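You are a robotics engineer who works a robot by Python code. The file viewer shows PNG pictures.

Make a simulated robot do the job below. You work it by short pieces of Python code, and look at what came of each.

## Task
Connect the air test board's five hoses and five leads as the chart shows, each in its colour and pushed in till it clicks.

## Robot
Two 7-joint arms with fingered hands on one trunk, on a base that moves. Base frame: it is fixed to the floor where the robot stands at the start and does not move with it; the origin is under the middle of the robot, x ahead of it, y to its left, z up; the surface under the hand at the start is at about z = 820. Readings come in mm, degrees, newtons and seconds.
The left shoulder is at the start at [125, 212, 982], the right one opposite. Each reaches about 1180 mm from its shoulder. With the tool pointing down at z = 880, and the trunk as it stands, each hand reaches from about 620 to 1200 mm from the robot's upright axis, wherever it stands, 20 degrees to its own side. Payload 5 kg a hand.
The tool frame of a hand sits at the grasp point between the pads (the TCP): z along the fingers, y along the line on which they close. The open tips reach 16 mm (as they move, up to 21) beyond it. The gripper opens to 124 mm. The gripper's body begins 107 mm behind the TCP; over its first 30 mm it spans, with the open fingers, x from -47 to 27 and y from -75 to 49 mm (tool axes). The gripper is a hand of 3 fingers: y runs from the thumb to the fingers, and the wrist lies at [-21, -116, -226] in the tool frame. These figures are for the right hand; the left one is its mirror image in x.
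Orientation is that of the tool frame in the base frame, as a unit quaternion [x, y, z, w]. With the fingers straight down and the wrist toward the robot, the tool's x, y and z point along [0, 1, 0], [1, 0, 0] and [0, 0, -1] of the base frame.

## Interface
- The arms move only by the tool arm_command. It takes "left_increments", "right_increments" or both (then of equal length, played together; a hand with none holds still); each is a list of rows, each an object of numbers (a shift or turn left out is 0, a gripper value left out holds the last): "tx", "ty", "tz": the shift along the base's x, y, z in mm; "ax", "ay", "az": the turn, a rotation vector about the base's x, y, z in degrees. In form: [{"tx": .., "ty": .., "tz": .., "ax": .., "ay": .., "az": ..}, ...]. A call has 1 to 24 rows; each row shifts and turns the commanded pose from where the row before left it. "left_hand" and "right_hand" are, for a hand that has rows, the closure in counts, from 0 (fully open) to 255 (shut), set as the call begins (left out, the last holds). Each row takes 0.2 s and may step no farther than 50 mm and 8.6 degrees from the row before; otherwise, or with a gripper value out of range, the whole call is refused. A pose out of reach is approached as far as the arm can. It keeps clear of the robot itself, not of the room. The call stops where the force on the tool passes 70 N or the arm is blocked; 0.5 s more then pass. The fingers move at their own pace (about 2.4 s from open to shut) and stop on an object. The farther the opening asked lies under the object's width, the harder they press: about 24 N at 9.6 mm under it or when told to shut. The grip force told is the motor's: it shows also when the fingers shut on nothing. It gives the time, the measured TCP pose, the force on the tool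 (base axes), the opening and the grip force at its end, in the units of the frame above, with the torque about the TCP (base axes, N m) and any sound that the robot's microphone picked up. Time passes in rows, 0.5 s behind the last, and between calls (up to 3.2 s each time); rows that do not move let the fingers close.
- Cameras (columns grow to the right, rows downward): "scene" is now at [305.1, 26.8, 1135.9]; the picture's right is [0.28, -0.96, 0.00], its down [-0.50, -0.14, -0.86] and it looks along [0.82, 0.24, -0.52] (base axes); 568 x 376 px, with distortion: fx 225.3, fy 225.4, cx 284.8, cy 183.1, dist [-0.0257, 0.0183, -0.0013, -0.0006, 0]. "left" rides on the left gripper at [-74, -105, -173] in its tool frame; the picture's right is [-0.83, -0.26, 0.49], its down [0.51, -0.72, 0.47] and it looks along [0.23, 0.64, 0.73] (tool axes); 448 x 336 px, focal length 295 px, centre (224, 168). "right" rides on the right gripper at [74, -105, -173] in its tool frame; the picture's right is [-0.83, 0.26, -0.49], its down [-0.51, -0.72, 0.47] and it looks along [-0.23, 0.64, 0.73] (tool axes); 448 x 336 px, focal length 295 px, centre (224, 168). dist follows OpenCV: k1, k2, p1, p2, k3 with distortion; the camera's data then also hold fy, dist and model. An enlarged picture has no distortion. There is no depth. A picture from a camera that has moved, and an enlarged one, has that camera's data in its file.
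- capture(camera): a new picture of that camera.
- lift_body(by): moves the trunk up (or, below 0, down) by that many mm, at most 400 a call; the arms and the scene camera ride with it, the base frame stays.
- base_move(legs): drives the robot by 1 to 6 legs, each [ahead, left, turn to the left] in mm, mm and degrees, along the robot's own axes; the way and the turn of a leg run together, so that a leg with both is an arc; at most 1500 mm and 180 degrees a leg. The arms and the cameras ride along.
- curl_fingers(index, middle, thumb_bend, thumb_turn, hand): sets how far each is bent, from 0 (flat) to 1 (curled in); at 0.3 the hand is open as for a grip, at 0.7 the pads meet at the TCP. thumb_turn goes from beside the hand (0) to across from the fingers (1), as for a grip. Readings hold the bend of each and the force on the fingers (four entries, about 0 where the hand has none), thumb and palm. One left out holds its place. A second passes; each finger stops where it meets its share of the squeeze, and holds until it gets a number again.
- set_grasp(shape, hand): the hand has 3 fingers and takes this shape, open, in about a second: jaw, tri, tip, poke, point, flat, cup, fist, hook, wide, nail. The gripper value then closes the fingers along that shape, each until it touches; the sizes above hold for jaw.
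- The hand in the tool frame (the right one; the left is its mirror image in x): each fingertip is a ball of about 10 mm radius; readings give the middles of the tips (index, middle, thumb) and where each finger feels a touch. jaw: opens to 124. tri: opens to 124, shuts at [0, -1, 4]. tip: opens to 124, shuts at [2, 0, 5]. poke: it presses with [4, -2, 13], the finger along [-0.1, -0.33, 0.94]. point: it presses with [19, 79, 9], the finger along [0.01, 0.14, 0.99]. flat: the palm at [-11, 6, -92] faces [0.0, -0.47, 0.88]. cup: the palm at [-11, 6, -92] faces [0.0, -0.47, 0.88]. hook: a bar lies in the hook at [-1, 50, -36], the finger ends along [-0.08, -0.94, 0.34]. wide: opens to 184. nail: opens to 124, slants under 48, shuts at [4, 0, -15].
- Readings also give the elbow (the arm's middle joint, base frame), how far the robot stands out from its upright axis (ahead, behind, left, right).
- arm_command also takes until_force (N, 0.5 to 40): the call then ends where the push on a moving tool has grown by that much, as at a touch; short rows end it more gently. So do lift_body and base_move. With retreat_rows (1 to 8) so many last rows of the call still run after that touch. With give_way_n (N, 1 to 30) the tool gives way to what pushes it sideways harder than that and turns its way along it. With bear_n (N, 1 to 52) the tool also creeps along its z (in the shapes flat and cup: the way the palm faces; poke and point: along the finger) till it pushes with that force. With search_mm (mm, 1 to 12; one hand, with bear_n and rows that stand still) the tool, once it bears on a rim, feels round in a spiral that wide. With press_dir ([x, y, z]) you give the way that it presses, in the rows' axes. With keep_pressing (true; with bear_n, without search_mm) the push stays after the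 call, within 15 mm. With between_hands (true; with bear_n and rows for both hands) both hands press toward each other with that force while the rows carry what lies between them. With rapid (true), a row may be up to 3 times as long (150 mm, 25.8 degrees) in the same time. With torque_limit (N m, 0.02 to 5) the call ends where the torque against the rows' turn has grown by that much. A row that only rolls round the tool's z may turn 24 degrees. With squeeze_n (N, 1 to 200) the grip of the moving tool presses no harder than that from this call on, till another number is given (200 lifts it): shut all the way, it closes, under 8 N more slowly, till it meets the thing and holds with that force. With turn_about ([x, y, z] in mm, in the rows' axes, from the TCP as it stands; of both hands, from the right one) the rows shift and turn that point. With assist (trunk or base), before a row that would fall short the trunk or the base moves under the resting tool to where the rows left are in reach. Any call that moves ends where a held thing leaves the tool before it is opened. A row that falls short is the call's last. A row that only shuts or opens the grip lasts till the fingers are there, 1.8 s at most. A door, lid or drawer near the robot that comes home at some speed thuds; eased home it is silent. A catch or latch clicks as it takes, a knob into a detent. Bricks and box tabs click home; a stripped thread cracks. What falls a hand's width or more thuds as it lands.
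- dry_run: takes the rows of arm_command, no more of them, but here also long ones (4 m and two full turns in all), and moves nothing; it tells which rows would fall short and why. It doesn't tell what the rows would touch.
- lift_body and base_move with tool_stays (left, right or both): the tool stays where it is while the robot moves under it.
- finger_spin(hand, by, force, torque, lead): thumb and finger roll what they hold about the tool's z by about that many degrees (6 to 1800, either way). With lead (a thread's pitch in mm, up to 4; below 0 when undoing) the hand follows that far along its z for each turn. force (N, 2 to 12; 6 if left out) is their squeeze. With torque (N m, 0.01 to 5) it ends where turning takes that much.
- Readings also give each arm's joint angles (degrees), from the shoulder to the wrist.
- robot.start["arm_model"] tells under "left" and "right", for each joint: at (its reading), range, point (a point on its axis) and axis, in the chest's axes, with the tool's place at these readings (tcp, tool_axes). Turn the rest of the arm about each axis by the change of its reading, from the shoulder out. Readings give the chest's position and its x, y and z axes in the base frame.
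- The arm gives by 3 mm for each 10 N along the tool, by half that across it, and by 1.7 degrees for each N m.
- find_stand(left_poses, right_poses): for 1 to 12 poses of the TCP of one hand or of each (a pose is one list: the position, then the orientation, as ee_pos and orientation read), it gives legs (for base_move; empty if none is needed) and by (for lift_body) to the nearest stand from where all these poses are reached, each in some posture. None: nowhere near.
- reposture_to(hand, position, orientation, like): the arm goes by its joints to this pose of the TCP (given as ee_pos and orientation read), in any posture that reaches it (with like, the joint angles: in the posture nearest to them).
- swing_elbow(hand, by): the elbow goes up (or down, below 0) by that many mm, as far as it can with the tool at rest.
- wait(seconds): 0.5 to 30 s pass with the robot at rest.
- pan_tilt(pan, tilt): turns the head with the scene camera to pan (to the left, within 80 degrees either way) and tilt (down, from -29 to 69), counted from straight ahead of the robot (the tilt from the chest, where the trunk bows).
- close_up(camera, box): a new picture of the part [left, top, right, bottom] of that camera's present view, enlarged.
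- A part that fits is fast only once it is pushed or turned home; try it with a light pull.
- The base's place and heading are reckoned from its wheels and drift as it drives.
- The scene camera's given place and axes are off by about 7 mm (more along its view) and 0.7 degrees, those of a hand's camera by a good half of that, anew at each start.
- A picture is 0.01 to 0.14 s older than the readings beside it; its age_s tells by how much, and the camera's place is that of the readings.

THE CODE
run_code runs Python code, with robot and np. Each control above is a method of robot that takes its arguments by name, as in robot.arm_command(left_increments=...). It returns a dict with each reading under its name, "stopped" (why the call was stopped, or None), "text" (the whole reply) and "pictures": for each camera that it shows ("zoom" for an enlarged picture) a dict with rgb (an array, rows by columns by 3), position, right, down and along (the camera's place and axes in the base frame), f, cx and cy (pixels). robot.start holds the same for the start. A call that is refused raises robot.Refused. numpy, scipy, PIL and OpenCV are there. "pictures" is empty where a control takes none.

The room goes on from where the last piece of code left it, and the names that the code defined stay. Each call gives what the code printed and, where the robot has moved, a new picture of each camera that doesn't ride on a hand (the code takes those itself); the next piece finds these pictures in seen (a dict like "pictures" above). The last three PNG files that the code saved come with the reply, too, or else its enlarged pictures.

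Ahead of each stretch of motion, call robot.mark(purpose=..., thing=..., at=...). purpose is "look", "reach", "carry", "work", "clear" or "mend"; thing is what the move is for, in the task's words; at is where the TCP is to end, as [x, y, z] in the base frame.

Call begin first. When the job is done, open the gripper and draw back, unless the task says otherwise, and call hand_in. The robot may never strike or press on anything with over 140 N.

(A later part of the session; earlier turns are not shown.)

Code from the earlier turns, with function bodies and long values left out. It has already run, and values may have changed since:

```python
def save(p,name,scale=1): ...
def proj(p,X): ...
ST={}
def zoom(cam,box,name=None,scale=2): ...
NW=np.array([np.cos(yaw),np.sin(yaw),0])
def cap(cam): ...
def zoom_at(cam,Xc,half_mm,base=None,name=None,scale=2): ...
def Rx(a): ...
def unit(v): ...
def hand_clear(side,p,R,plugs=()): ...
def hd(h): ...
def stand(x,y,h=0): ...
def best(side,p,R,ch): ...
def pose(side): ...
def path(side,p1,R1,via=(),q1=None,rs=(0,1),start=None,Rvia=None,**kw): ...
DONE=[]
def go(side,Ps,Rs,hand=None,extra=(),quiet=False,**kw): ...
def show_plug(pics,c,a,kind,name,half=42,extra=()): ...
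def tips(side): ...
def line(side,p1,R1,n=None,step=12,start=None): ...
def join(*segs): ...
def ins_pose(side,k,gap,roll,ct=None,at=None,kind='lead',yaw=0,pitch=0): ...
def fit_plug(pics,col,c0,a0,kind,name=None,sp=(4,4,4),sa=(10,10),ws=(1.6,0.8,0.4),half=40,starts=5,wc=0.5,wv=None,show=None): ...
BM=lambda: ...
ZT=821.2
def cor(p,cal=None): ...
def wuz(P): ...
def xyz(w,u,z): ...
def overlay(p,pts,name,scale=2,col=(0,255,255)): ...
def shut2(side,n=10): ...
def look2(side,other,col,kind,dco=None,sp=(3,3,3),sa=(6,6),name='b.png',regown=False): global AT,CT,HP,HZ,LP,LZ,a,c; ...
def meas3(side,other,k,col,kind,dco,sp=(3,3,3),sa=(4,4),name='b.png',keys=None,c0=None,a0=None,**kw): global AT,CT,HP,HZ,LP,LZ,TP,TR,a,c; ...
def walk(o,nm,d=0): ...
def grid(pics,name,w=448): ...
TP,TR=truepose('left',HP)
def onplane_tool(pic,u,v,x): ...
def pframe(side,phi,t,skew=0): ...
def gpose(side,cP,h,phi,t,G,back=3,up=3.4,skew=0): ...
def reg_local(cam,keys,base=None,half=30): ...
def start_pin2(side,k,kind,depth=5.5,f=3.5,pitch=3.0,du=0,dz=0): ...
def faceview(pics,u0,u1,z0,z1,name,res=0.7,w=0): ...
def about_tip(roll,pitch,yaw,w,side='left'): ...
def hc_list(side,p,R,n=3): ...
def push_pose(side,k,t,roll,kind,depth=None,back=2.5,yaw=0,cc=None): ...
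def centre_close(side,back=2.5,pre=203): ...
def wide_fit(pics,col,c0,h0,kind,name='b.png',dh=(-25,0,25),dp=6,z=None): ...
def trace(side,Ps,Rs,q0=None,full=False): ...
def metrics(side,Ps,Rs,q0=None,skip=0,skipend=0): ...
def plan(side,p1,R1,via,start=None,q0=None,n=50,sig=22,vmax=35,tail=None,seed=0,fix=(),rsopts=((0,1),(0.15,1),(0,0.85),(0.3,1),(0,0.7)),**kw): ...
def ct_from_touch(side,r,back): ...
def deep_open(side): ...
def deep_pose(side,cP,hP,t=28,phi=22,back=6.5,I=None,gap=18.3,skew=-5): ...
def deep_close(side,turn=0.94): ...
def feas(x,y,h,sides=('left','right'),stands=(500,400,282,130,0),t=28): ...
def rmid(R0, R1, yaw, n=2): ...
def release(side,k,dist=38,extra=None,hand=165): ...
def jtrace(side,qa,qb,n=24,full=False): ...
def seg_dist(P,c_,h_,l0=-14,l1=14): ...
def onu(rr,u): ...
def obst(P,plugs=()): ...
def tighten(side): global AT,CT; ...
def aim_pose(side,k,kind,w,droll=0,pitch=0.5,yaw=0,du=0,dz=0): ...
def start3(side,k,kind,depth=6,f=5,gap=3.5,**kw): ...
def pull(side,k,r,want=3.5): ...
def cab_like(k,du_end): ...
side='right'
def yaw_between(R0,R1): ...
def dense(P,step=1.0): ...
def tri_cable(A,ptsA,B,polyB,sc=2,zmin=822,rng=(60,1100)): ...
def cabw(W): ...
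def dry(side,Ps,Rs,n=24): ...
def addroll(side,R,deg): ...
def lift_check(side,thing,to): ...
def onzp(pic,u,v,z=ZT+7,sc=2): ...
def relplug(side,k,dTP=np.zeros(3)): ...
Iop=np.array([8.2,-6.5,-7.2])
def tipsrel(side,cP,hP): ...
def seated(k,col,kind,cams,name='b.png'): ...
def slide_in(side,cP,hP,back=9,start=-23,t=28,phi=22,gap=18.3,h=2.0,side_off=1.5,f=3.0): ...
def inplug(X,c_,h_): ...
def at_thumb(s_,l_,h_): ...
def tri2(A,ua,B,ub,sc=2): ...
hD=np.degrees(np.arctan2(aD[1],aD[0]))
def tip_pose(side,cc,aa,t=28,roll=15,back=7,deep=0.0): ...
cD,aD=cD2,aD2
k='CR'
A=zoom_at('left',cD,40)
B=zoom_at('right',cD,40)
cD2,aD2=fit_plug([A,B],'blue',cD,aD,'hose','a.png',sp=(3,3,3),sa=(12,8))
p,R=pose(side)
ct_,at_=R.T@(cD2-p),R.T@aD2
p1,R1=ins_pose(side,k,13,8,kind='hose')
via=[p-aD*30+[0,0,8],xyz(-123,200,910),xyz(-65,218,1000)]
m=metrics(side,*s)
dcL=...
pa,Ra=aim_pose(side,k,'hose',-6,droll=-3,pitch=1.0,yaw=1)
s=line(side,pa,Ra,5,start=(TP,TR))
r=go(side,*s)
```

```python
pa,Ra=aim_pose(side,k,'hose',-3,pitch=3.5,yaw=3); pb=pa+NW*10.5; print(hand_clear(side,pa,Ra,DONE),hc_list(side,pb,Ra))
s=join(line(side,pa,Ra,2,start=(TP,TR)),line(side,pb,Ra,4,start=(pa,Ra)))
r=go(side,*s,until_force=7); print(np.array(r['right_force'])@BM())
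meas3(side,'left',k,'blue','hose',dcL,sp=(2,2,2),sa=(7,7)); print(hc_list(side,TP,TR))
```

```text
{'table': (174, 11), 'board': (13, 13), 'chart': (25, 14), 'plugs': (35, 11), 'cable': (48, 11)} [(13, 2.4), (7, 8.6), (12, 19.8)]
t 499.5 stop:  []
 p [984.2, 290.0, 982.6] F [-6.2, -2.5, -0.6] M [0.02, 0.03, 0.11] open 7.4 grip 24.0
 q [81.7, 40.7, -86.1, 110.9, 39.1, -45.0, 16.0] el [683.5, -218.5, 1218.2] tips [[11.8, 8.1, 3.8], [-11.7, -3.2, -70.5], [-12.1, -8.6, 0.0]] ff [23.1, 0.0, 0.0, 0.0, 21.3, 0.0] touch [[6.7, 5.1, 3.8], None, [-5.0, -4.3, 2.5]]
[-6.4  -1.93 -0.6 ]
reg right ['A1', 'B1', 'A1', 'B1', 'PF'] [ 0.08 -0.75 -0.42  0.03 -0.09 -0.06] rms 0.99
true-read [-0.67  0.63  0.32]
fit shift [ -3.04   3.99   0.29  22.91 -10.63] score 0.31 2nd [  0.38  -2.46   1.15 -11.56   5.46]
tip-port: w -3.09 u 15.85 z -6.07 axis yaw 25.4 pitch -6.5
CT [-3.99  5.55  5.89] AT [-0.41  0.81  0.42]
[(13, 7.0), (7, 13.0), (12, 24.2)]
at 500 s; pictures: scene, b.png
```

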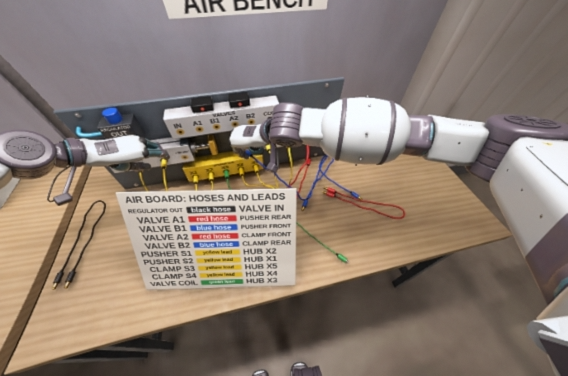

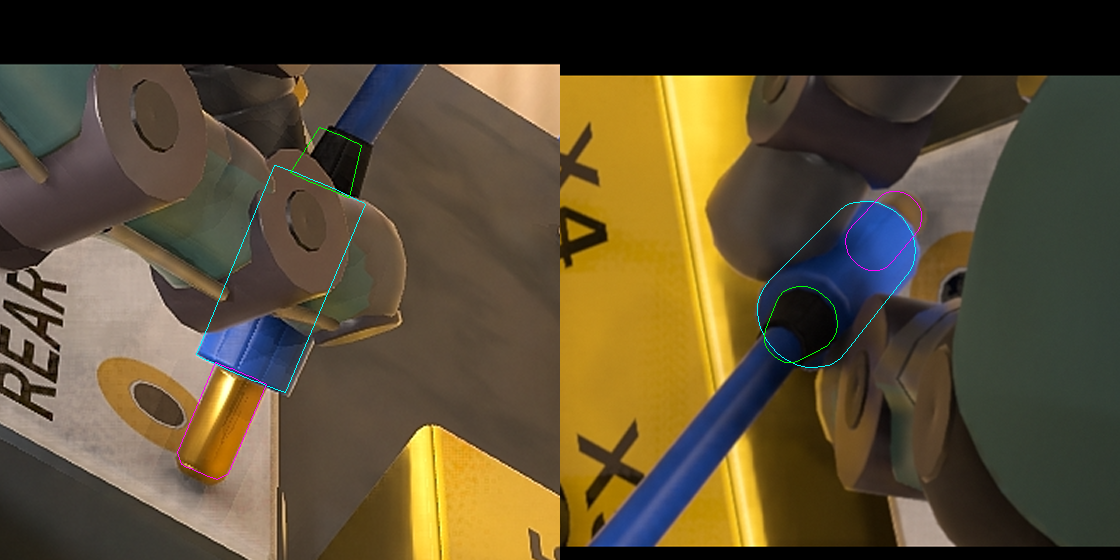

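```python
ctn=np.array([-4.0,0.,7.2]); atn=unit(np.array([-0.87,0.05,0.48]))
pn,Rn=ins_pose(side,k,16,6,ct=ctn,at=atn,kind='hose'); p,R=pose(side)
pm=p-NW*8
s=join(line(side,pm,R,1),line(side,pn,Rn,6,start=(pm,R))); Q=trace(side,*s); m=metrics(side,*s)
robot.mark(purpose='mend',thing='blue hose: straighten the plug in the pinch',at=list(pn.round()))
if m['cl']>5:
    r=go(side,*s,squeeze_n=9)
    CT=np.array([-4,2,6.5]); AT=unit(np.array([-0.75,0.45,0.45]))
    meas3(side,'left',k,'blue','hose',dcL,sp=(3,3,3),sa=(20,10))
```

```text
n 7 {'board': (6, 13, 'r0'), 'chart': (22, 14, 'r1'), 'plugs': (25, 11, 'r7'), 'cable': (41, 11, 'r7'), 'margin': (31, 4, 'r1')} dq 10 q [  94.   43. -101.  108.   72.  -24.  -29.]
t 501.4 stop:  []
 p [972.9, 287.0, 985.5] F [-0.1, -0.3, -1.1] M [0.02, 0.04, -0.02] open 6.7 grip 9.1
 q [94.9, 43.5, -102.1, 108.1, 71.6, -23.4, -28.6] el [688.6, -236.4, 1296.8] tips [[3.7, 12.7, 5.3], [-11.7, -3.2, -70.5], [-9.4, -13.5, 3.5]] ff [8.8, 0.1, 0.0, 0.0, 8.6, 0.1] touch [[1.6, 5.2, 6.3], None, [-4.8, -7.1, 5.7]]
reg right ['IN', 'PF'] [-0.31 -0.1  -1.38  0.09 -0.07  0.09] rms 0.62
true-read [-1.32 -0.76  0.14]
fit shift [ 3.49 -2.03  0.62 -0.68 11.62] score 0.38 2nd [ 0.04  0.03 -0.04  0.07  0.32]
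tip-port: w -12.99 u 11.20 z 6.81 axis yaw 23.2 pitch 13.0
CT [-7.88  1.88  7.79] AT [-0.84  0.46  0.27]
at 502 s; pictures: scene, b.png
```

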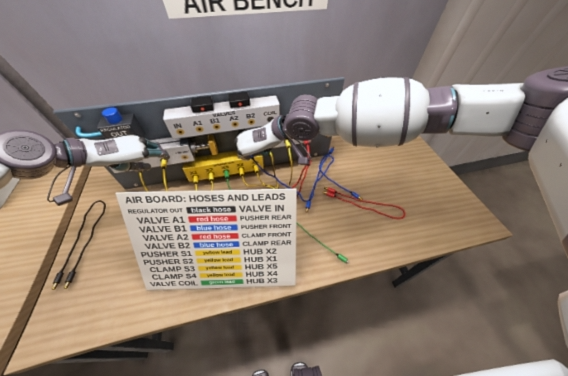

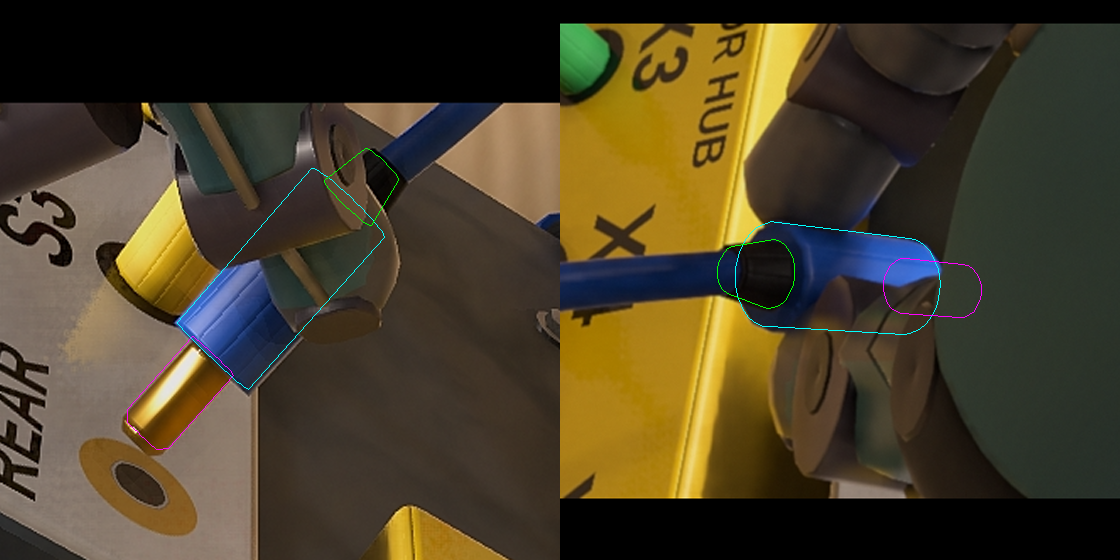

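```python
p,R=pose(side); CTs=np.array([-6.,1.,7.5]); ATs=unit(np.array([-0.86,0.35,0.33]))
cS=cD-hd(hD)*14+[0,0,1.5]; aS=unit(hd(hD-2)*np.cos(np.radians(30))+[0,0,-np.sin(np.radians(30))])
# hand orientation that puts the held plug on aS with the hand rolled toward the index side
upt=unit(-np.array([0,0,1.])+ATs*ATs[2]); Ft=np.c_[ATs,np.cross(upt,ATs),upt]; uw=unit(np.array([0,0,1.])-aS*aS[2])
Rd=np.c_[aS,np.cross(uw,aS),uw]@Rx(np.radians(-18))@Ft.T; pd=cS-Rd@CTs
print(hand_clear(side,pd,Rd,DONE),(Rd[:,2]@BM()).round(2))
USECAB=False
s=plan(side,pd,Rd,[xyz(-95,205,975),pd-aS*25+[0,0,25]],n=25,vmax=28,sig=8,rsopts=((0.05,0.85),(0.1,0.9),(0,0.75))); m=metrics(side,*s); USECAB=True; print(m)
```

```text
{'table': (35, 12), 'board': (20, 16), 'chart': (120, 16), 'plugs': (49, 11), 'cable': (18, 12)} [ 0.25 -0.21 -0.94]
rs (0.1, 0.9) via [array([-105.,  206.,  976.]), array([-135.,  183.,  867.])]
n 13 {'table': (35, 12, 'r13'), 'board': (20, 16, 'r13'), 'chart': (48, 14, 'r2'), 'plugs': (22, 11, 'r0'), 'arm-board': (51, 0, 'r13'), 'margin': (33, 3, 'r12'), 'self': (10, 0, 'r12')} dq 12 q [  97.   18. -114.   87.  105.  -69.  -94.]
{'defc': -7.926049588043597, 'cl': 20.289775771277277, 'clend': 20.289775771277277, 'm': 33.13407111084345, 'mend': 33.13407111084345, 'dq': 12.313005080686978, 'q': array([  97.1 ,   17.67, -113.87,   87.01,  105.11,  -69.05,  -94.26]), 'err': np.float64(0.3923436596788771), 'n': 13}
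at 502 s; pictures: none, as the robot has not moved
```

```python
Rd=np.c_[aS,np.cross(uw,aS),uw]@Rx(np.radians(-23))@Ft.T; pd=cS-Rd@CTs
USECAB=False; s=path(side,pd,Rd,via=[xyz(-105,206,976),xyz(-132,186,870)],vmax=28,rs=(0.1,0.9)); Q=trace(side,*s); m=metrics(side,*s); USECAB=True
if m['cl']>15:
    robot.mark(purpose='mend',thing='blue hose: set the plug down to grip it anew',at=list(pd.round()))
    r=go(side,*s)
    p,R=pose(side); dcL=reg_local('left',['CR','COIL','B2','A2','PF'])
    A=zoom_at('left',cS,40); A['dc']=dcL; B=zoom_at('right',cS,40)
    cD2,aD2=fit_plug([A,B],'blue',p+R@CTs,R@ATs,'hose','a.png',sp=(3,3,3),sa=(15,12)); print(wuz(cD2),cD2[2]-ZT,np.degrees(np.arctan2(aD2[1],aD2[0])),np.degrees(np.arcsin(aD2[2])),'tip h',(cD2+aD2*29)[2]-ZT)
    zoom('left',[300,10,448,121],'c.png',2)
```

```text
n 13 {'table': (31, 12, 'r13'), 'board': (39, 13, 'r0'), 'chart': (48, 14, 'r2'), 'plugs': (22, 11, 'r0'), 'margin': (31, 3, 'r12'), 'self': (14, 0, 'r12')} dq 11 q [  99.   18. -116.   90.  101.  -66.  -92.]
t 504.8 stop:  []
 p [893.4, 294.0, 851.9] F [-0.7, -0.9, 0.3] M [0.0, -0.04, -0.02] open 6.5 grip 9.2
 q [99.3, 17.4, -116.5, 90.5, 101.3, -66.0, -92.0] el [783.2, -45.3, 1310.1] tips [[3.7, 12.7, 5.3], [-11.7, -3.2, -70.5], [-8.8, -13.6, 2.6]] ff [8.8, 0.1, 0.0, 0.1, 8.3, 0.0] touch [[2.2, 5.1, 6.2], None, [-4.4, -6.9, 5.4]]
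reg left ['CR', 'B2', 'A2', 'B2', 'A2', 'B2', 'PF'] [ 0.41  0.33 -0.35 -0.02  0.04 -0.  ] rms 0.08
fit shift [  0.33  -0.23  -2.34   3.37 -10.91] score 0.32 2nd [0.02 0.02 0.01 0.   0.11]
[-122.54  219.13  842.06] 20.8582914821568 88.00046363680883 -40.96427490682576 tip h 1.8462300689169524
at 505 s; pictures: scene, a.png, c.png
```

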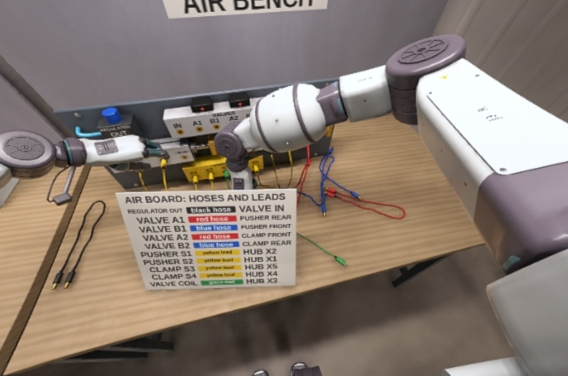

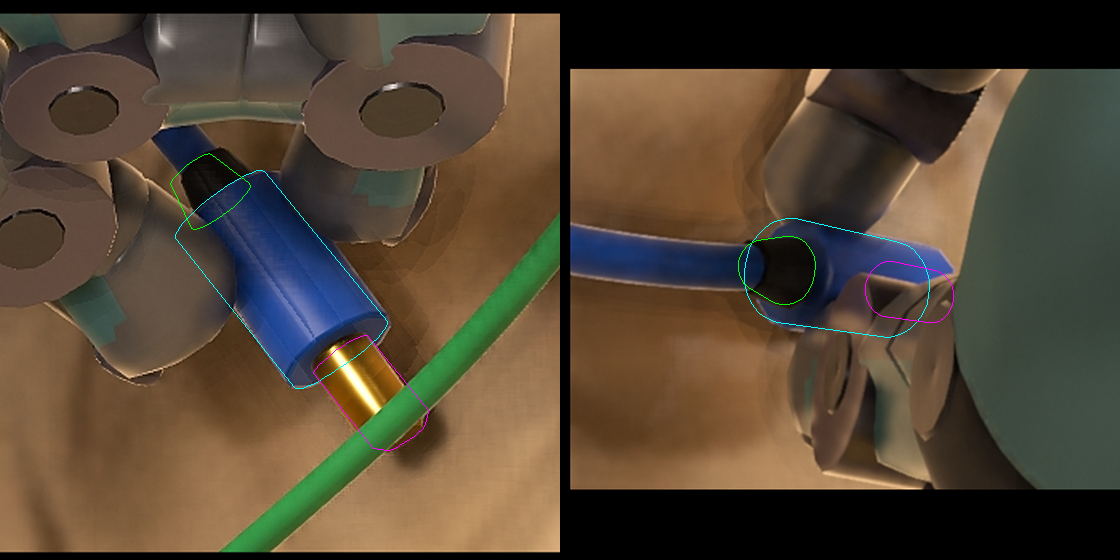

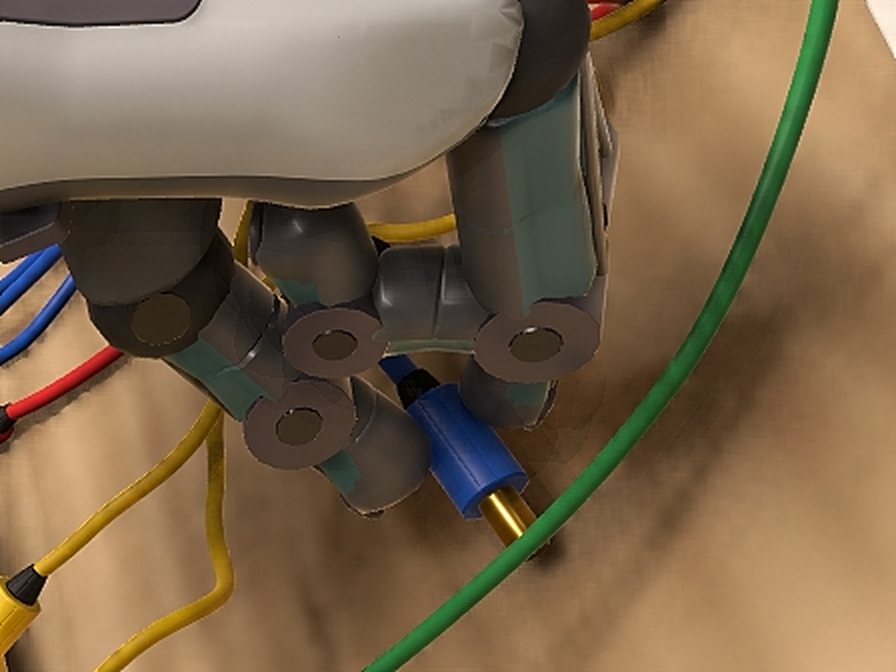

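```python
def curl_pose(side,cc,aa,t=28,roll=0,back=8,up=-1.5,I=None,gap=18.3,phi=22):
    I=np.array(ST[side+'_fingertips'][0]) if I is None else I
    at,nt=pframe(side,phi,t,5 if side=='right' else -5); d=np.cross(nt,at); d=d*np.sign(d[1]); G=I-d*gap
    Ft=np.c_[at,np.cross(nt,at),nt]; nw=unit(np.array([0,0,-1.])+aa*aa[2])
    Fw=np.c_[aa,np.cross(nw,aa),nw]@Rx(np.radians(roll*(1 if side=='right' else -1))); R=Fw@Ft.T; ct=G+at*back+nt*up
    return cc-R@ct,R,ct,at
cD,aD=cD2,aD2
for roll in (0,-4,-8):
    pg,Rg,ct,at=curl_pose(side,cD,aD,t=32,roll=roll,I=Iop); print(roll,(Rg[:,2]@BM()).round(2),hand_clear(side,pg,Rg,DONE),best(side,pg,Rg,stand(296.5,282))[:2])
pg,Rg,ct,at=curl_pose(side,cD,aD,t=32,roll=-4,I=Iop); p,R=pose(side); p1=pg+[0,0,34]
s=join((np.array([p,p,p]),np.array([R]*3)),path(side,p1,Rg,via=[p+[0,0,30]],vmax=14,rs=(0.3,1),start=(p,R))); USECAB=False; Q=trace(side,*s); m=metrics(side,*s); USECAB=True
if m['cl']>15:
    r=go(side,*s,hand=180,squeeze_n=200)
    r=deep_open(side)
    A=zoom_at('left',cD,40); A['dc']=dcL; B=zoom_at('right',cD,40)
    cD2,aD2=fit_plug([A,B],'blue',cD,aD,'hose','a.png',sp=(5,5,4),sa=(12,12)); print(wuz(cD2),cD2[2]-ZT,np.degrees(np.arctan2(aD2[1],aD2[0])),np.degrees(np.arcsin(aD2[2])))
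    zoom('left',[300,10,448,121],'c.png',2)
```

```text
0 [ 0.31 -0.16 -0.94] {'table': (21, 12), 'board': (50, 16), 'chart': (82, 16), 'plugs': (65, 11), 'cable': (16, 17)} (68, 25)
-4 [ 0.37 -0.15 -0.92] {'table': (17, 13), 'board': (65, 16), 'chart': (67, 16), 'plugs': (67, 11), 'cable': (15, 17)} (65, 21)
-8 [ 0.42 -0.14 -0.9 ] {'table': (13, 13), 'board': (80, 16), 'chart': (52, 16), 'plugs': (69, 11), 'cable': (14, 17)} (55, 20)
n 8 {'table': (33, 12, 'r0'), 'board': (40, 16, 'r0'), 'plugs': (52, 11, 'r0'), 'margin': (28, 3, 'r7'), 'self': (13, 0, 'r4')} dq 5 q [ 102.   14. -118.   93.  100.  -74. -108.]
t 508.1 stop:  []
 p [875.5, 297.4, 869.3] F [-0.4, 1.2, -0.5] M [-0.02, -0.01, 0.0] open 35.7 grip 0.1
 q [101.5, 13.9, -118.0, 92.9, 100.0, -75.0, -108.0] el [793.3, -15.4, 1326.2] tips [[1.3, 27.8, 4.2], [-12.4, -3.5, -56.0], [0.8, -29.5, 4.4]] ff [0.1, 0.1, 0.1, 0.0, 0.1, 0.0] touch None
509.3 [0.76, 0.93, 0.55, 0.94] [[8.2, -5.8, -6.9], [-12.4, -3.5, -56.0], [13.9, -44.9, 4.4]]
fit shift [ -2.64  -0.78  -3.06  -7.84 -10.94] score 0.42 2nd [ 0.03  0.03  0.1  -0.02 -0.05]
[-122.27  215.07  841.48] 20.278269003360037 75.63432329227402 -51.25117110513114
at 509 s; pictures: scene, a.png, c.png
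```

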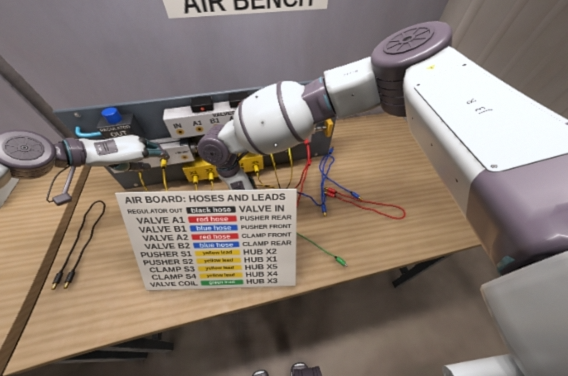

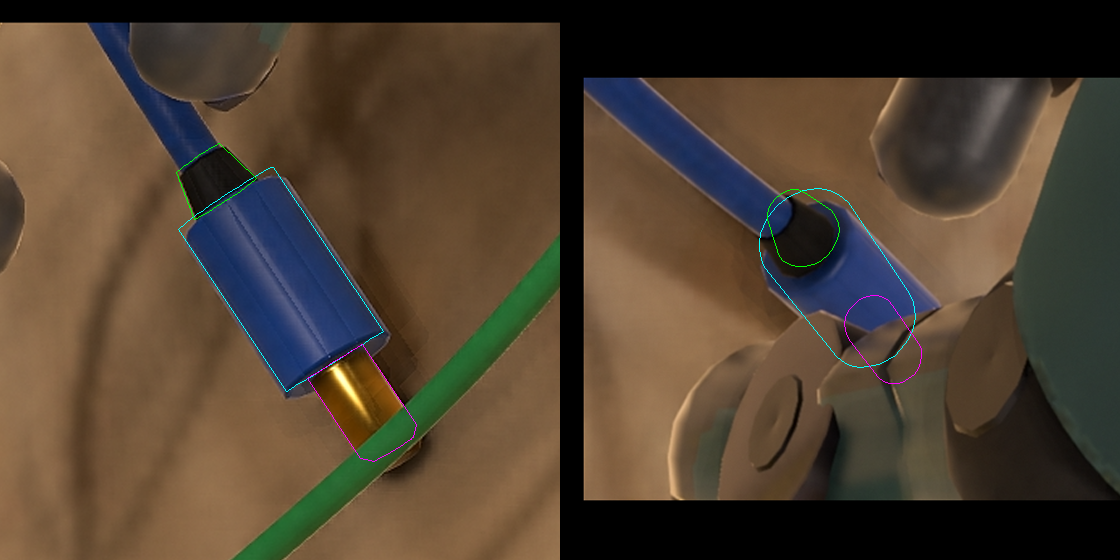

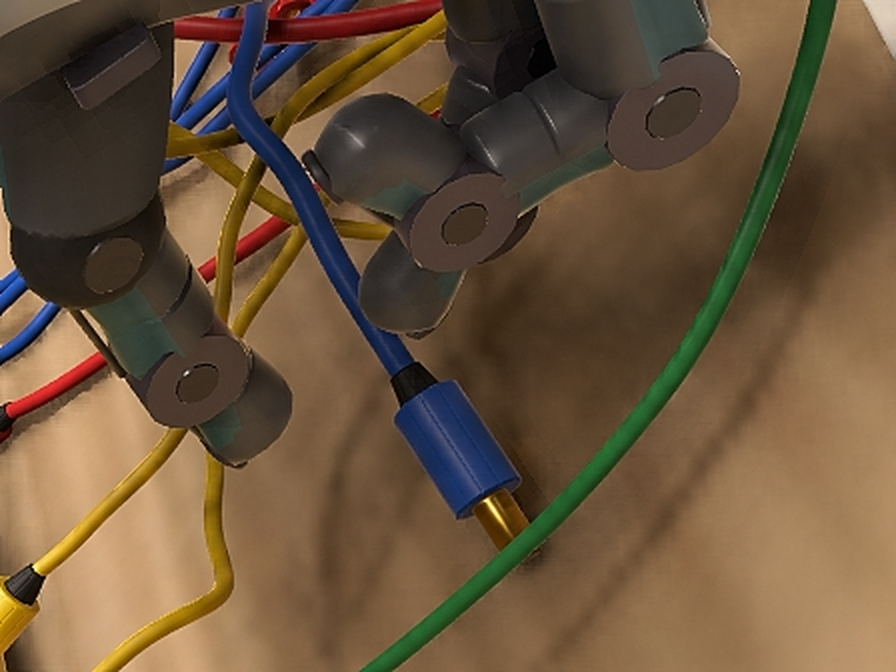

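```python
def rep(cc,aa): print(wuz(cc).round(1),'h %.1f head %.1f pitch %.1f tip h %.1f'%(cc[2]-ZT,np.degrees(np.arctan2(aa[1],aa[0])),np.degrees(np.arcsin(aa[2])),(cc+aa*29)[2]-ZT))
cL,aL=fit_plug([A],'blue',cD-hd(hD)*1,aD,'hose','a.png',sp=(3,3,3),sa=(6,6)); rep(cL,aL)
cR,aR=fit_plug([B],'blue',cL,aL,'hose','b.png',sp=(3,3,3),sa=(4,4)); rep(cR,aR)
Lz=zoom_at('left',cL+[0,0,20],55); Lz['dc']=dcL; overlay(Lz,np.array(tips(side)),'c.png',2)
```

```text
fit shift [ -2.42  -1.3   -4.07  -8.06 -11.5 ] score 0.73 2nd [ 0.02 -0.01 -0.09  0.16  0.55]
[-122.   213.5  840.6] h 19.4 head 75.2 pitch -51.8 tip h -3.4
fit shift [  4.97   1.7   -3.22   6.91 -13.85] score 0.22 2nd [ 0.18  0.04 -0.13  0.18  0.02]
[-123.4  214.6  834.7] h 13.5 head 91.1 pitch -64.8 tip h -12.8
at 509 s; pictures: a.png, b.png, c.png
```

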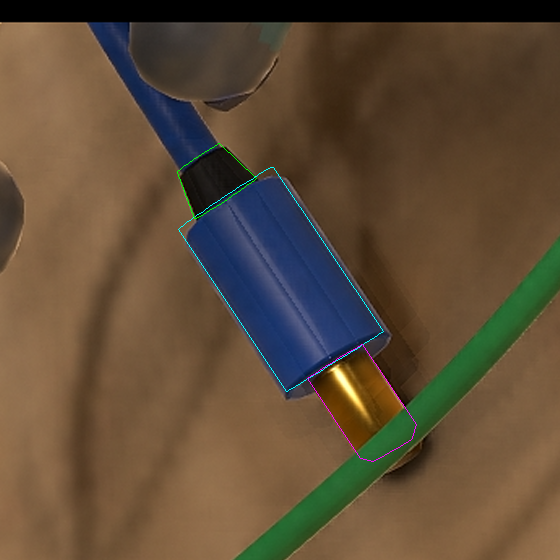

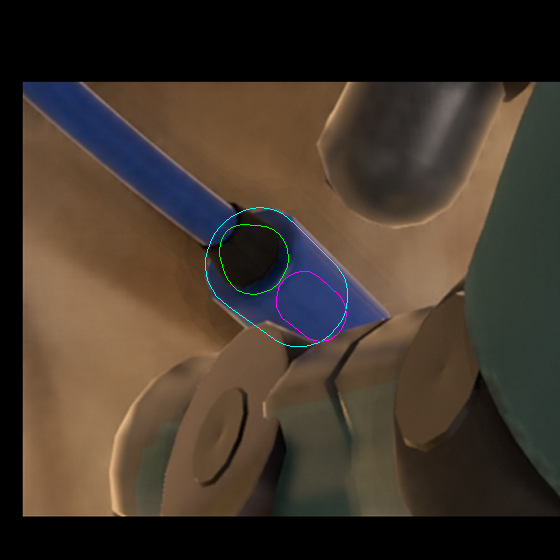

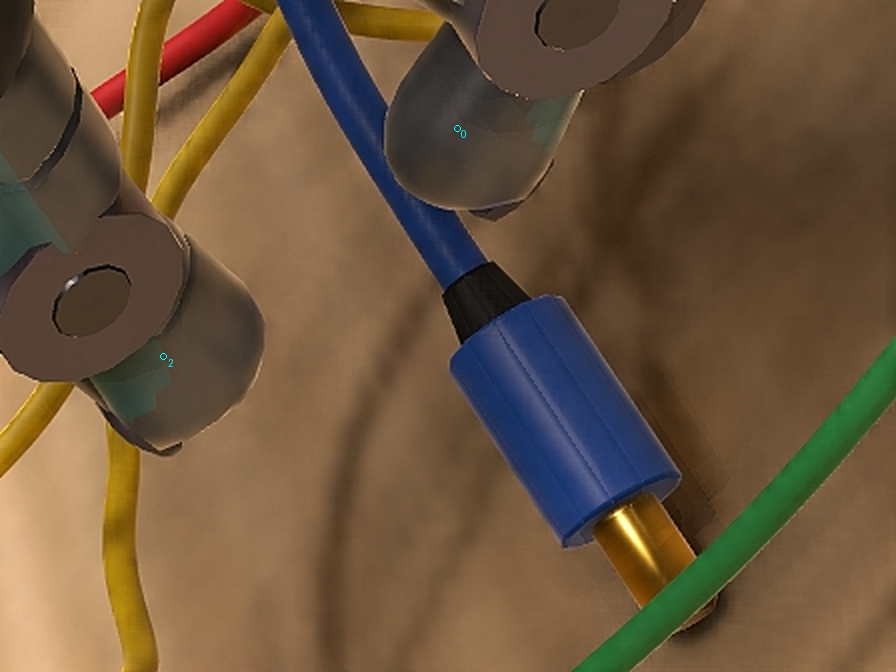

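```python
from scipy.optimize import least_squares
def pts_fit(obs,c0,a0,tiph=None,L=29):
    # obs: list of (pic,(u,v) at scale 2, axial position)
    h0=np.degrees(np.arctan2(a0[1],a0[0])); p0=np.degrees(np.arcsin(a0[2]))
    def mk(x): return x[:3],hd(x[3])*np.cos(np.radians(x[4]))+[0,0,np.sin(np.radians(x[4]))]
    def f(x):
        cc,aa=mk(x); e=[]
        for pic,uv,s_ in obs:
            q=cor(pic); X=cc+aa*s_; dep=(X-q['position'])@q['along']; e+=list((proj(q,X)[0]-np.array(uv)/2)*dep/q['f'])
        if tiph is not None: e.append((cc+aa*L)[2]-ZT-tiph)
        return np.r_[e,(x[:3]-c0)*0.02]
    o=least_squares(f,np.r_[c0,h0,p0]); print('res',o.fun.round(1)[:-3]); return mk(o.x)
cL,aL=pts_fit([(Lz,(508,330),-14),(Lz,(621,511),14),(Lz,(688,610),29)],cD,aD,tiph=2.4); rep(cL,aL)
save(B,'b.png',2); show_plug([A,B],cL,aL,'hose','a.png')
```

```text
res [-0.1  0.   0.2 -0.  -0.2  0.   0. ]
[-122.5  216.5  840.8] h 19.6 head 82.9 pitch -36.4 tip h 2.4
at 509 s; pictures: b.png, a.png
```

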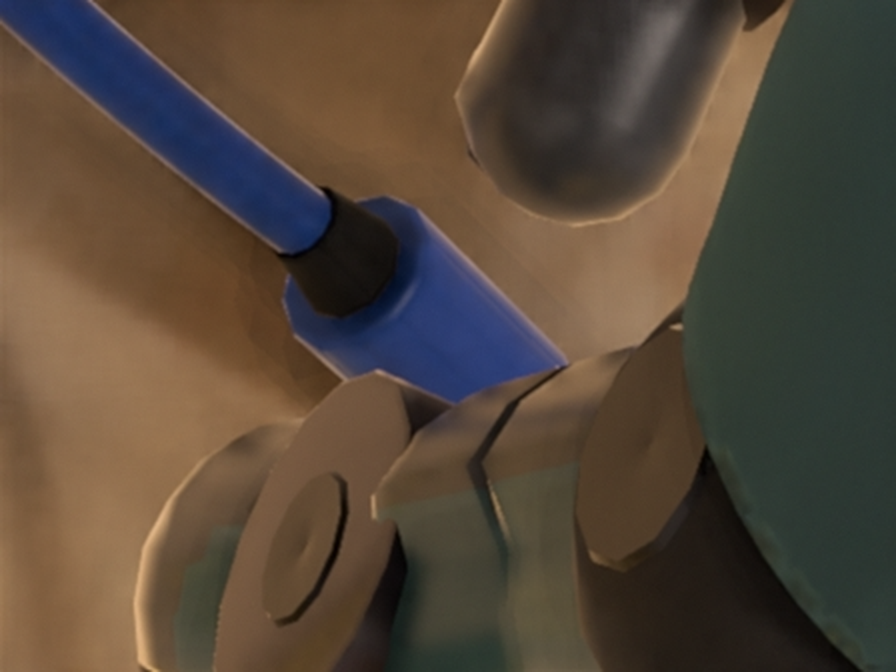

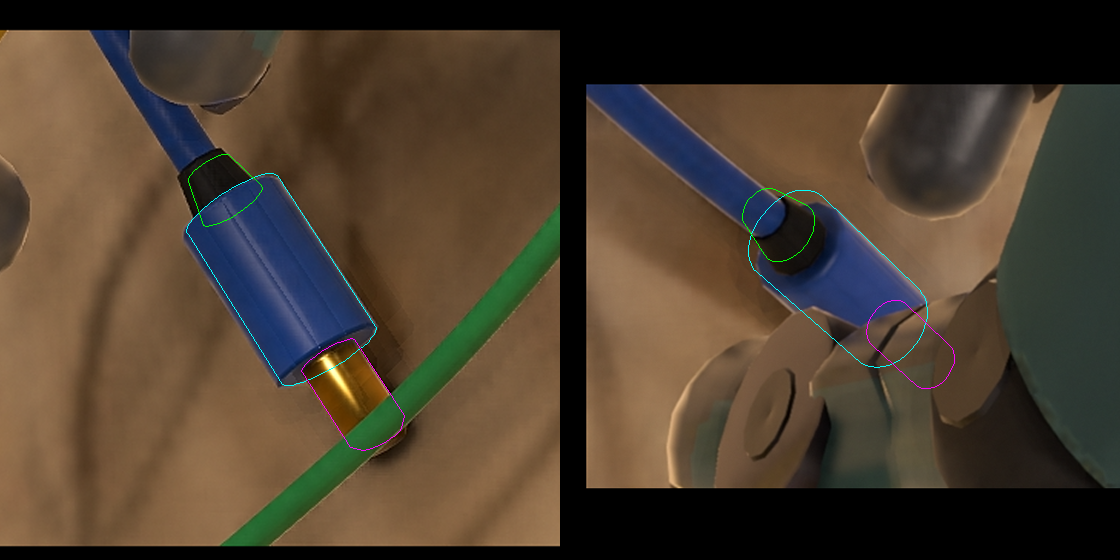

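```python
cD,aD=cL,aL
pg,Rg,ct,at=curl_pose(side,cD,aD,t=30,roll=-3,back=7,up=-1.2); print(hand_clear(side,pg,Rg,DONE))
nw=unit(np.array([0,0,1.])-aD*aD[2]); upd_=unit(nw+[0,0,1.0])
robot.mark(purpose='reach',thing='blue hose, first plug',at=list(pg.round()))
s=join(line(side,pg+upd_*18,Rg,2),line(side,pg,Rg,3,start=(pg+upd_*18,Rg)))
r=go(side,*s)
Lz=zoom_at('left',cD+[0,0,5],40); Lz['dc']=dcL; overlay(Lz,np.array(tips(side)+[cD-aD*7]),'a.png',2); B=zoom_at('right',cD,40); overlay(B,np.array(tips(side)+[cD-aD*7,cD-aD*14]),'b.png',2)
```

```text
{'table': (16, 12), 'board': (58, 16), 'chart': (76, 16), 'plugs': (66, 11), 'cable': (14, 17)}
t 510.7 stop:  []
 p [874.5, 297.8, 834.0] F [0.3, 0.2, 0.4] M [0.02, 0.01, 0.0] open 25.6 grip 0.2
 q [98.5, 14.8, -118.2, 90.9, 99.5, -70.8, -105.5] el [786.6, -23.0, 1300.3] tips [[8.2, -5.8, -6.9], [-12.4, -3.5, -56.0], [13.9, -44.9, 4.4]] ff [0.1, 0.0, 0.0, 0.0, 0.0, 0.2] touch None
at 511 s; pictures: scene, a.png, b.png
```

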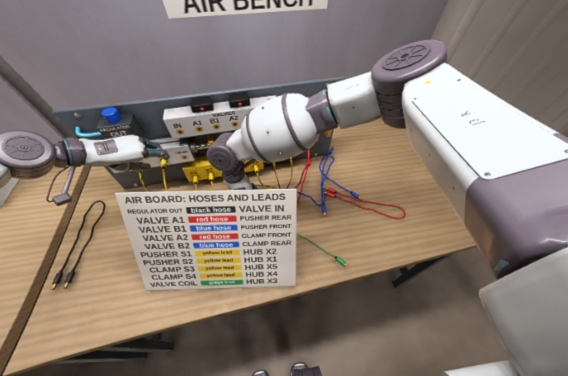

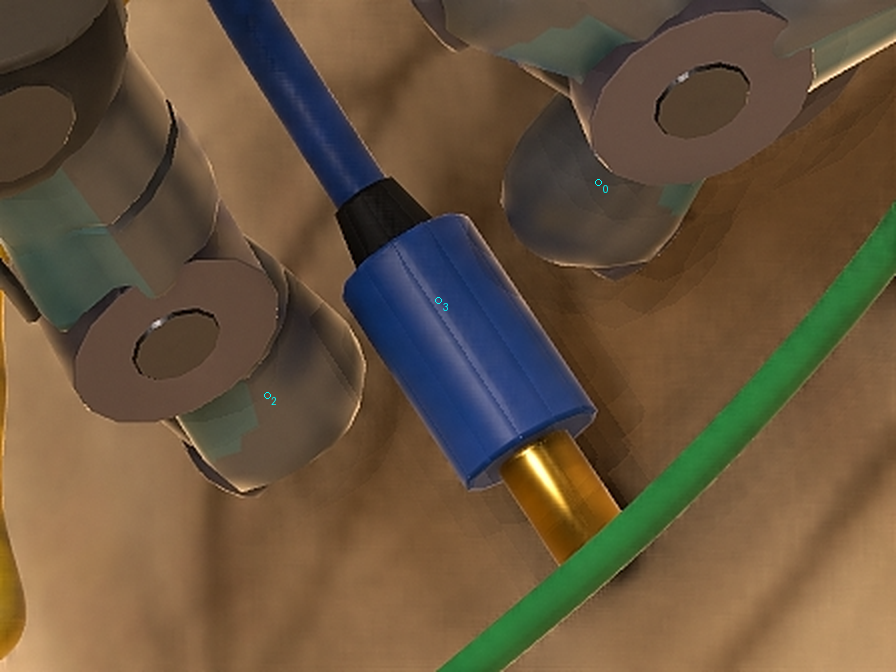

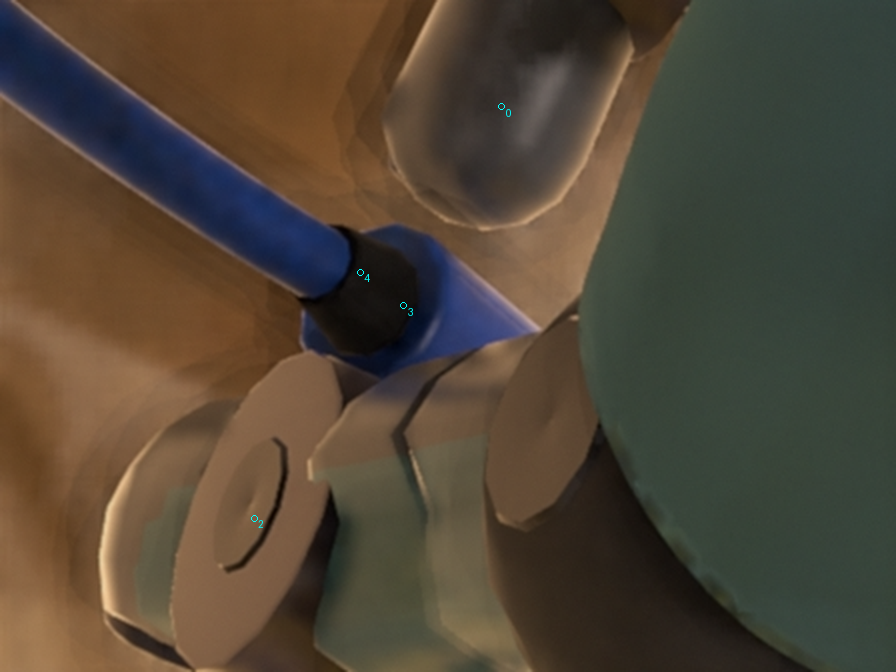

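```python
r=deep_close(side,turn=0.93)
AT=at; CT,AT=ct_from_touch(side,r,8); r=tighten(side); CT,AT=ct_from_touch(side,r,8); print(CT,AT)
T=np.array(r['right_fingertips']); tc=r['right_touch']; d=unit(T[0]-T[2]); nn=unit(np.cross(AT,d)); nn*=np.sign(nn[2]); print('outward offsets of contacts',(np.array(tc[0])-T[0])@nn,(np.array(tc[2])-T[2])@nn)
Lz=zoom_at('left',cD+[0,0,5],40,name='a.png'); B=zoom_at('right',cD,40,name='b.png')
```

```text
t 511.7 stop:  []
 p [874.2, 298.2, 834.4] F [0.1, -0.7, 1.7] M [0.01, -0.06, 0.01] open 15.3 grip 17.3
 q [98.6, 14.8, -118.2, 91.0, 99.4, -70.8, -105.5] el [786.6, -23.0, 1300.3] tips [[7.8, -2.2, -6.9], [-12.4, -3.5, -56.0], [11.9, -29.3, 6.6]] ff [17.7, 0.0, 0.0, 0.1, 17.6, 0.0] touch [[8.9, -8.3, -5.2], None, [12.1, -23.2, -1.5]]
[0.76, 0.93, 0.7, 0.96] [21.28 19.16]
t 512.6 stop:  []
 p [875.0, 298.3, 834.1] F [0.5, 0.5, 3.2] M [0.02, -0.04, 0.01] open 14.6 grip 23.1
 q [98.5, 14.8, -118.1, 90.9, 99.4, -70.7, -105.6] el [786.6, -23.0, 1300.3] tips [[8.9, -1.0, -6.4], [-12.4, -3.5, -56.0], [12.7, -25.9, 6.0]] ff [23.0, 0.1, 0.0, 0.0, 23.6, 0.1] touch [[10.1, -6.8, -5.6], None, [12.6, -20.4, -1.5]]
[  4.44 -12.7    0.38] [-0.86  0.11  0.49]
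outward offsets of contacts -1.4152719362582364 -3.2160953536467165
at 513 s; pictures: scene, a.png, b.png
```

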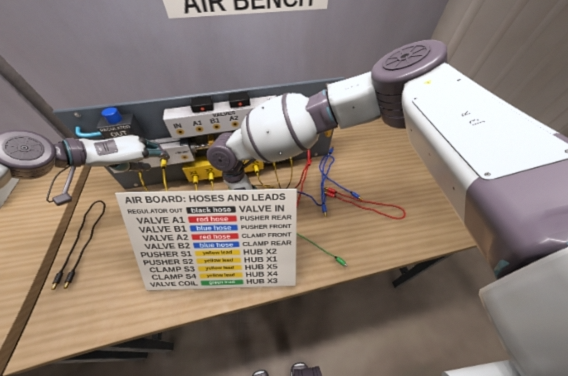

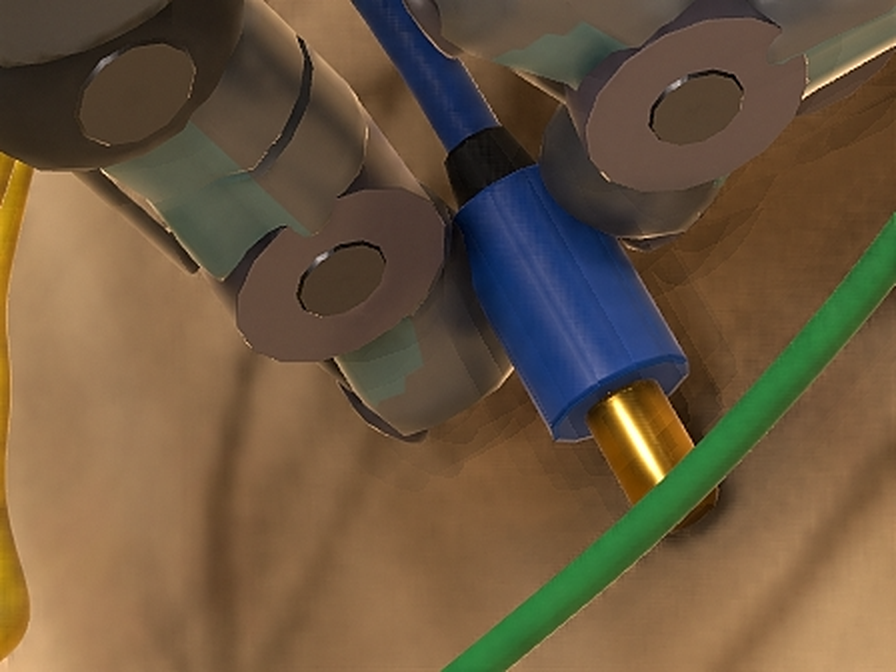

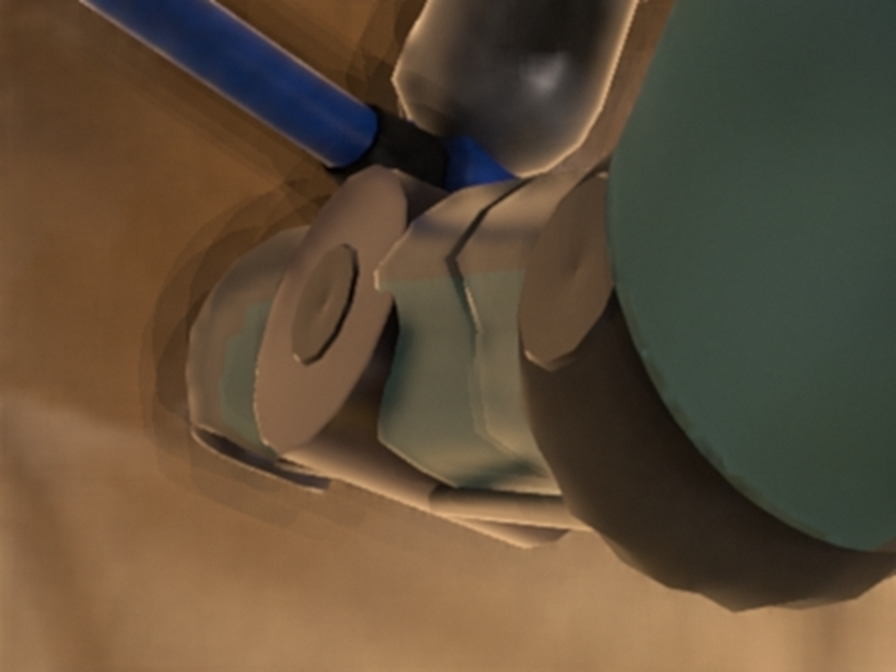

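```python
CT=np.array([2.9,-12.5,1.2]); AT=unit(np.array([-0.87,0.1,0.48])); p,R=pose(side)
p1,R1=ins_pose(side,k,13,17,kind='hose'); print(hand_clear(side,*ins_pose(side,k,-17,17,kind='hose'),DONE))
USECAB=False
via=[p-aD*26+[0,0,10],xyz(-120,195,915),xyz(-60,220,1000)]
s=path(side,p1,R1,via=via,vmax=28,rs=(0.15,0.85)); Q=trace(side,*s); m=metrics(side,*s); USECAB=True; print(m)
if m['defc']>-12 and m['m']>8 and m['n']<=24:
    robot.mark(purpose='carry',thing='blue hose to CLAMP REAR',at=list(p1.round()))
    r=go(side,*s)
    if r[side+'_grip_force']>8:
        dcL=reg_local('left',['CR','COIL','B2','A2','PF'])
        meas3(side,'left',k,'blue','hose',dcL,sp=(3,2,2),sa=(9,9))
        for dr in (-4,0,4):
            pp=aim_pose(side,k,'hose',17,droll=dr,pitch=1.0); print(dr,hc_list(side,*pp),hand_clear(side,*pp,DONE))
```

```text
{'table': (170, 11), 'board': (3, 17), 'chart': (91, 14), 'plugs': (18, 11), 'cable': (37, 11)}
n 17 {'table': (16, 12, 'r0'), 'board': (28, 13, 'r17'), 'chart': (50, 14, 'r15'), 'plugs': (21, 11, 'r17'), 'arm-chart': (59, 2, 'r0'), 'margin': (28, 3, 'r0'), 'self': (19, 0, 'r1')} dq 22 q [ 100.   43. -112.  106.   81.   -5.  -29.]
{'defc': -5.62126476058279, 'cl': 21.2211092377256, 'clend': 21.2211092377256, 'm': 28.900000000000006, 'mend': 35.49835260785758, 'dq': 22.827770719813174, 'q': array([  99.6 ,   43.17, -111.5 ,  105.88,   81.13,   -5.49,  -29.14]), 'err': np.float64(0.9250090512863214), 'n': 17}
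t 516.5 stop:  []
 p [981.2, 299.6, 986.4] F [-0.7, -1.0, -0.5] M [0.02, -0.03, 0.05] open 14.4 grip 23.2
 q [97.1, 43.7, -108.6, 105.7, 84.0, -7.3, -33.3] el [688.7, -235.7, 1304.8] tips [[8.9, -1.0, -6.4], [-12.4, -3.5, -56.0], [13.5, -26.2, 6.2]] ff [22.4, 0.0, 0.0, 0.0, 22.9, 0.0] touch [[10.4, -6.7, -5.5], None, [13.7, -21.0, -1.9]]
reg left ['CR', 'B2', 'COIL', 'A2', 'B2', 'COIL', 'A2', 'B2', 'PF'] [ 0.3   0.17 -0.29 -0.04  0.03  0.01] rms 0.10
reg right ['IN', 'IN', 'PF'] [ 0.17 -0.3   0.64  0.05  0.    0.08] rms 0.28
true-read [0.1  0.84 0.1 ]
fit shift [ 0.11  0.18  0.77  1.68 -1.61] score 0.32 2nd [ 0.14 -0.26 -0.06 -0.85 -0.25]
tip-port: w -12.74 u 1.76 z -2.79 axis yaw 1.8 pitch -1.9
CT [  2.52 -12.06   0.65] AT [-0.85  0.12  0.51]
-4 [(17, 4.5), (13, 5.3), (7, 11.9)] {'table': (170, 11), 'board': (5, 17), 'chart': (82, 14), 'plugs': (20, 11), 'cable': (38, 11)}
0 [(13, 3.1), (17, 4.5), (7, 11.9)] {'table': (168, 11), 'board': (3, 13), 'chart': (85, 14), 'plugs': (18, 11), 'cable': (36, 11)}
4 [(13, 1.8), (17, 4.6), (7, 11.9)] {'table': (166, 11), 'board': (2, 13), 'chart': (88, 14), 'plugs': (16, 11), 'cable': (34, 11)}
at 517 s; pictures: scene, b.png
```

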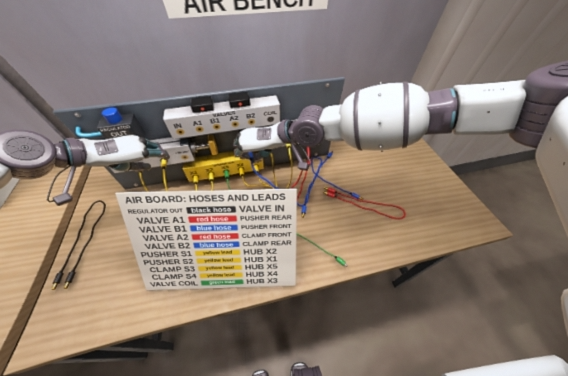

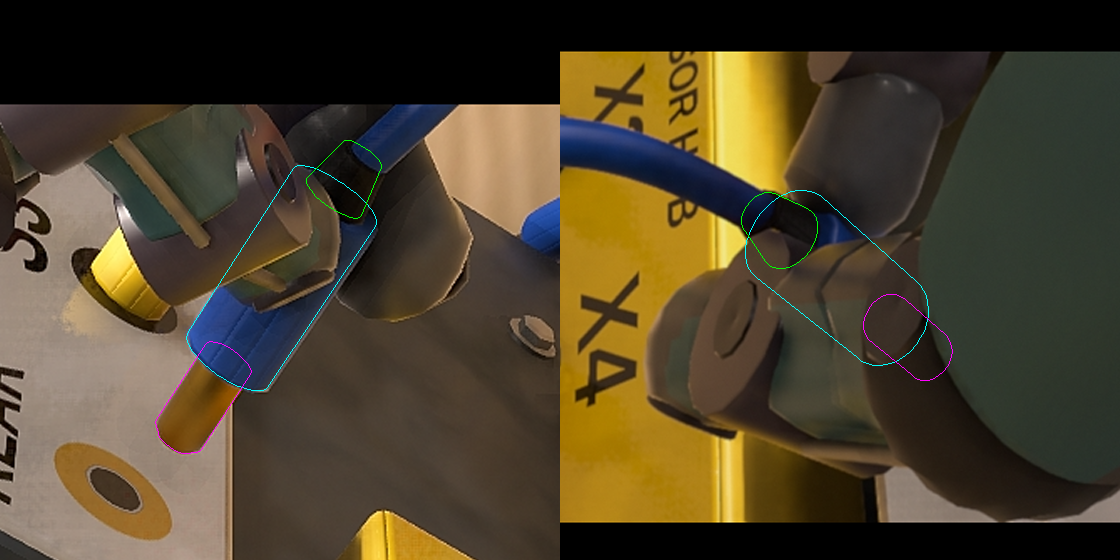

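```python
robot.mark(purpose='work',thing='blue hose into CLAMP REAR',at=list((p1+NW*28).round()))
r=start3(side,k,'hose',depth=9,f=5,droll=-3,pitch=0.5,yaw=0.5)
meas3(side,'left',k,'blue','hose',dcL,sp=(2,1.5,1.5),sa=(4,4)); print(hc_list(side,TP,TR))
```

```text
t 518.4 stop: stopped in row 7 (right hand): the force on the tool changed by as much as was asked; the commanded pose now lies on the row's line, as far along as the tool go []
 p [993.2, 299.8, 987.4] F [-0.9, -0.9, -1.3] M [0.01, -0.01, 0.02] open 14.4 grip 22.8
 q [92.2, 43.9, -101.3, 105.9, 65.7, -13.4, -20.3] el [682.0, -233.4, 1279.0] tips [[8.9, -1.0, -6.4], [-12.4, -3.5, -56.0], [15.0, -25.7, 6.1]] ff [22.5, 0.0, 0.0, 0.0, 23.4, 0.0] touch [[9.5, -6.7, -4.8], None, [13.7, -20.7, -1.9]]
 F [-0.98 -0.81 -1.3 ]
reg right ['IN', 'PF'] [ 0.56 -1.31 -0.81  0.15  0.04  0.03] rms 0.20
true-read [-1.32  0.71  1.49]
fit shift [ 0.86 -0.55 -0.62  2.46  0.85] score 0.25 2nd [-0.01  0.06 -0.02 -0.03  0.02]
tip-port: w -1.35 u 0.59 z 1.23 axis yaw 2.7 pitch 1.7
CT [  1.94 -12.65   1.5 ] AT [-0.85  0.16  0.51]
[(13, 20.4), (17, 23.7), (7, 31.0)]
at 520 s; pictures: scene, b.png
```

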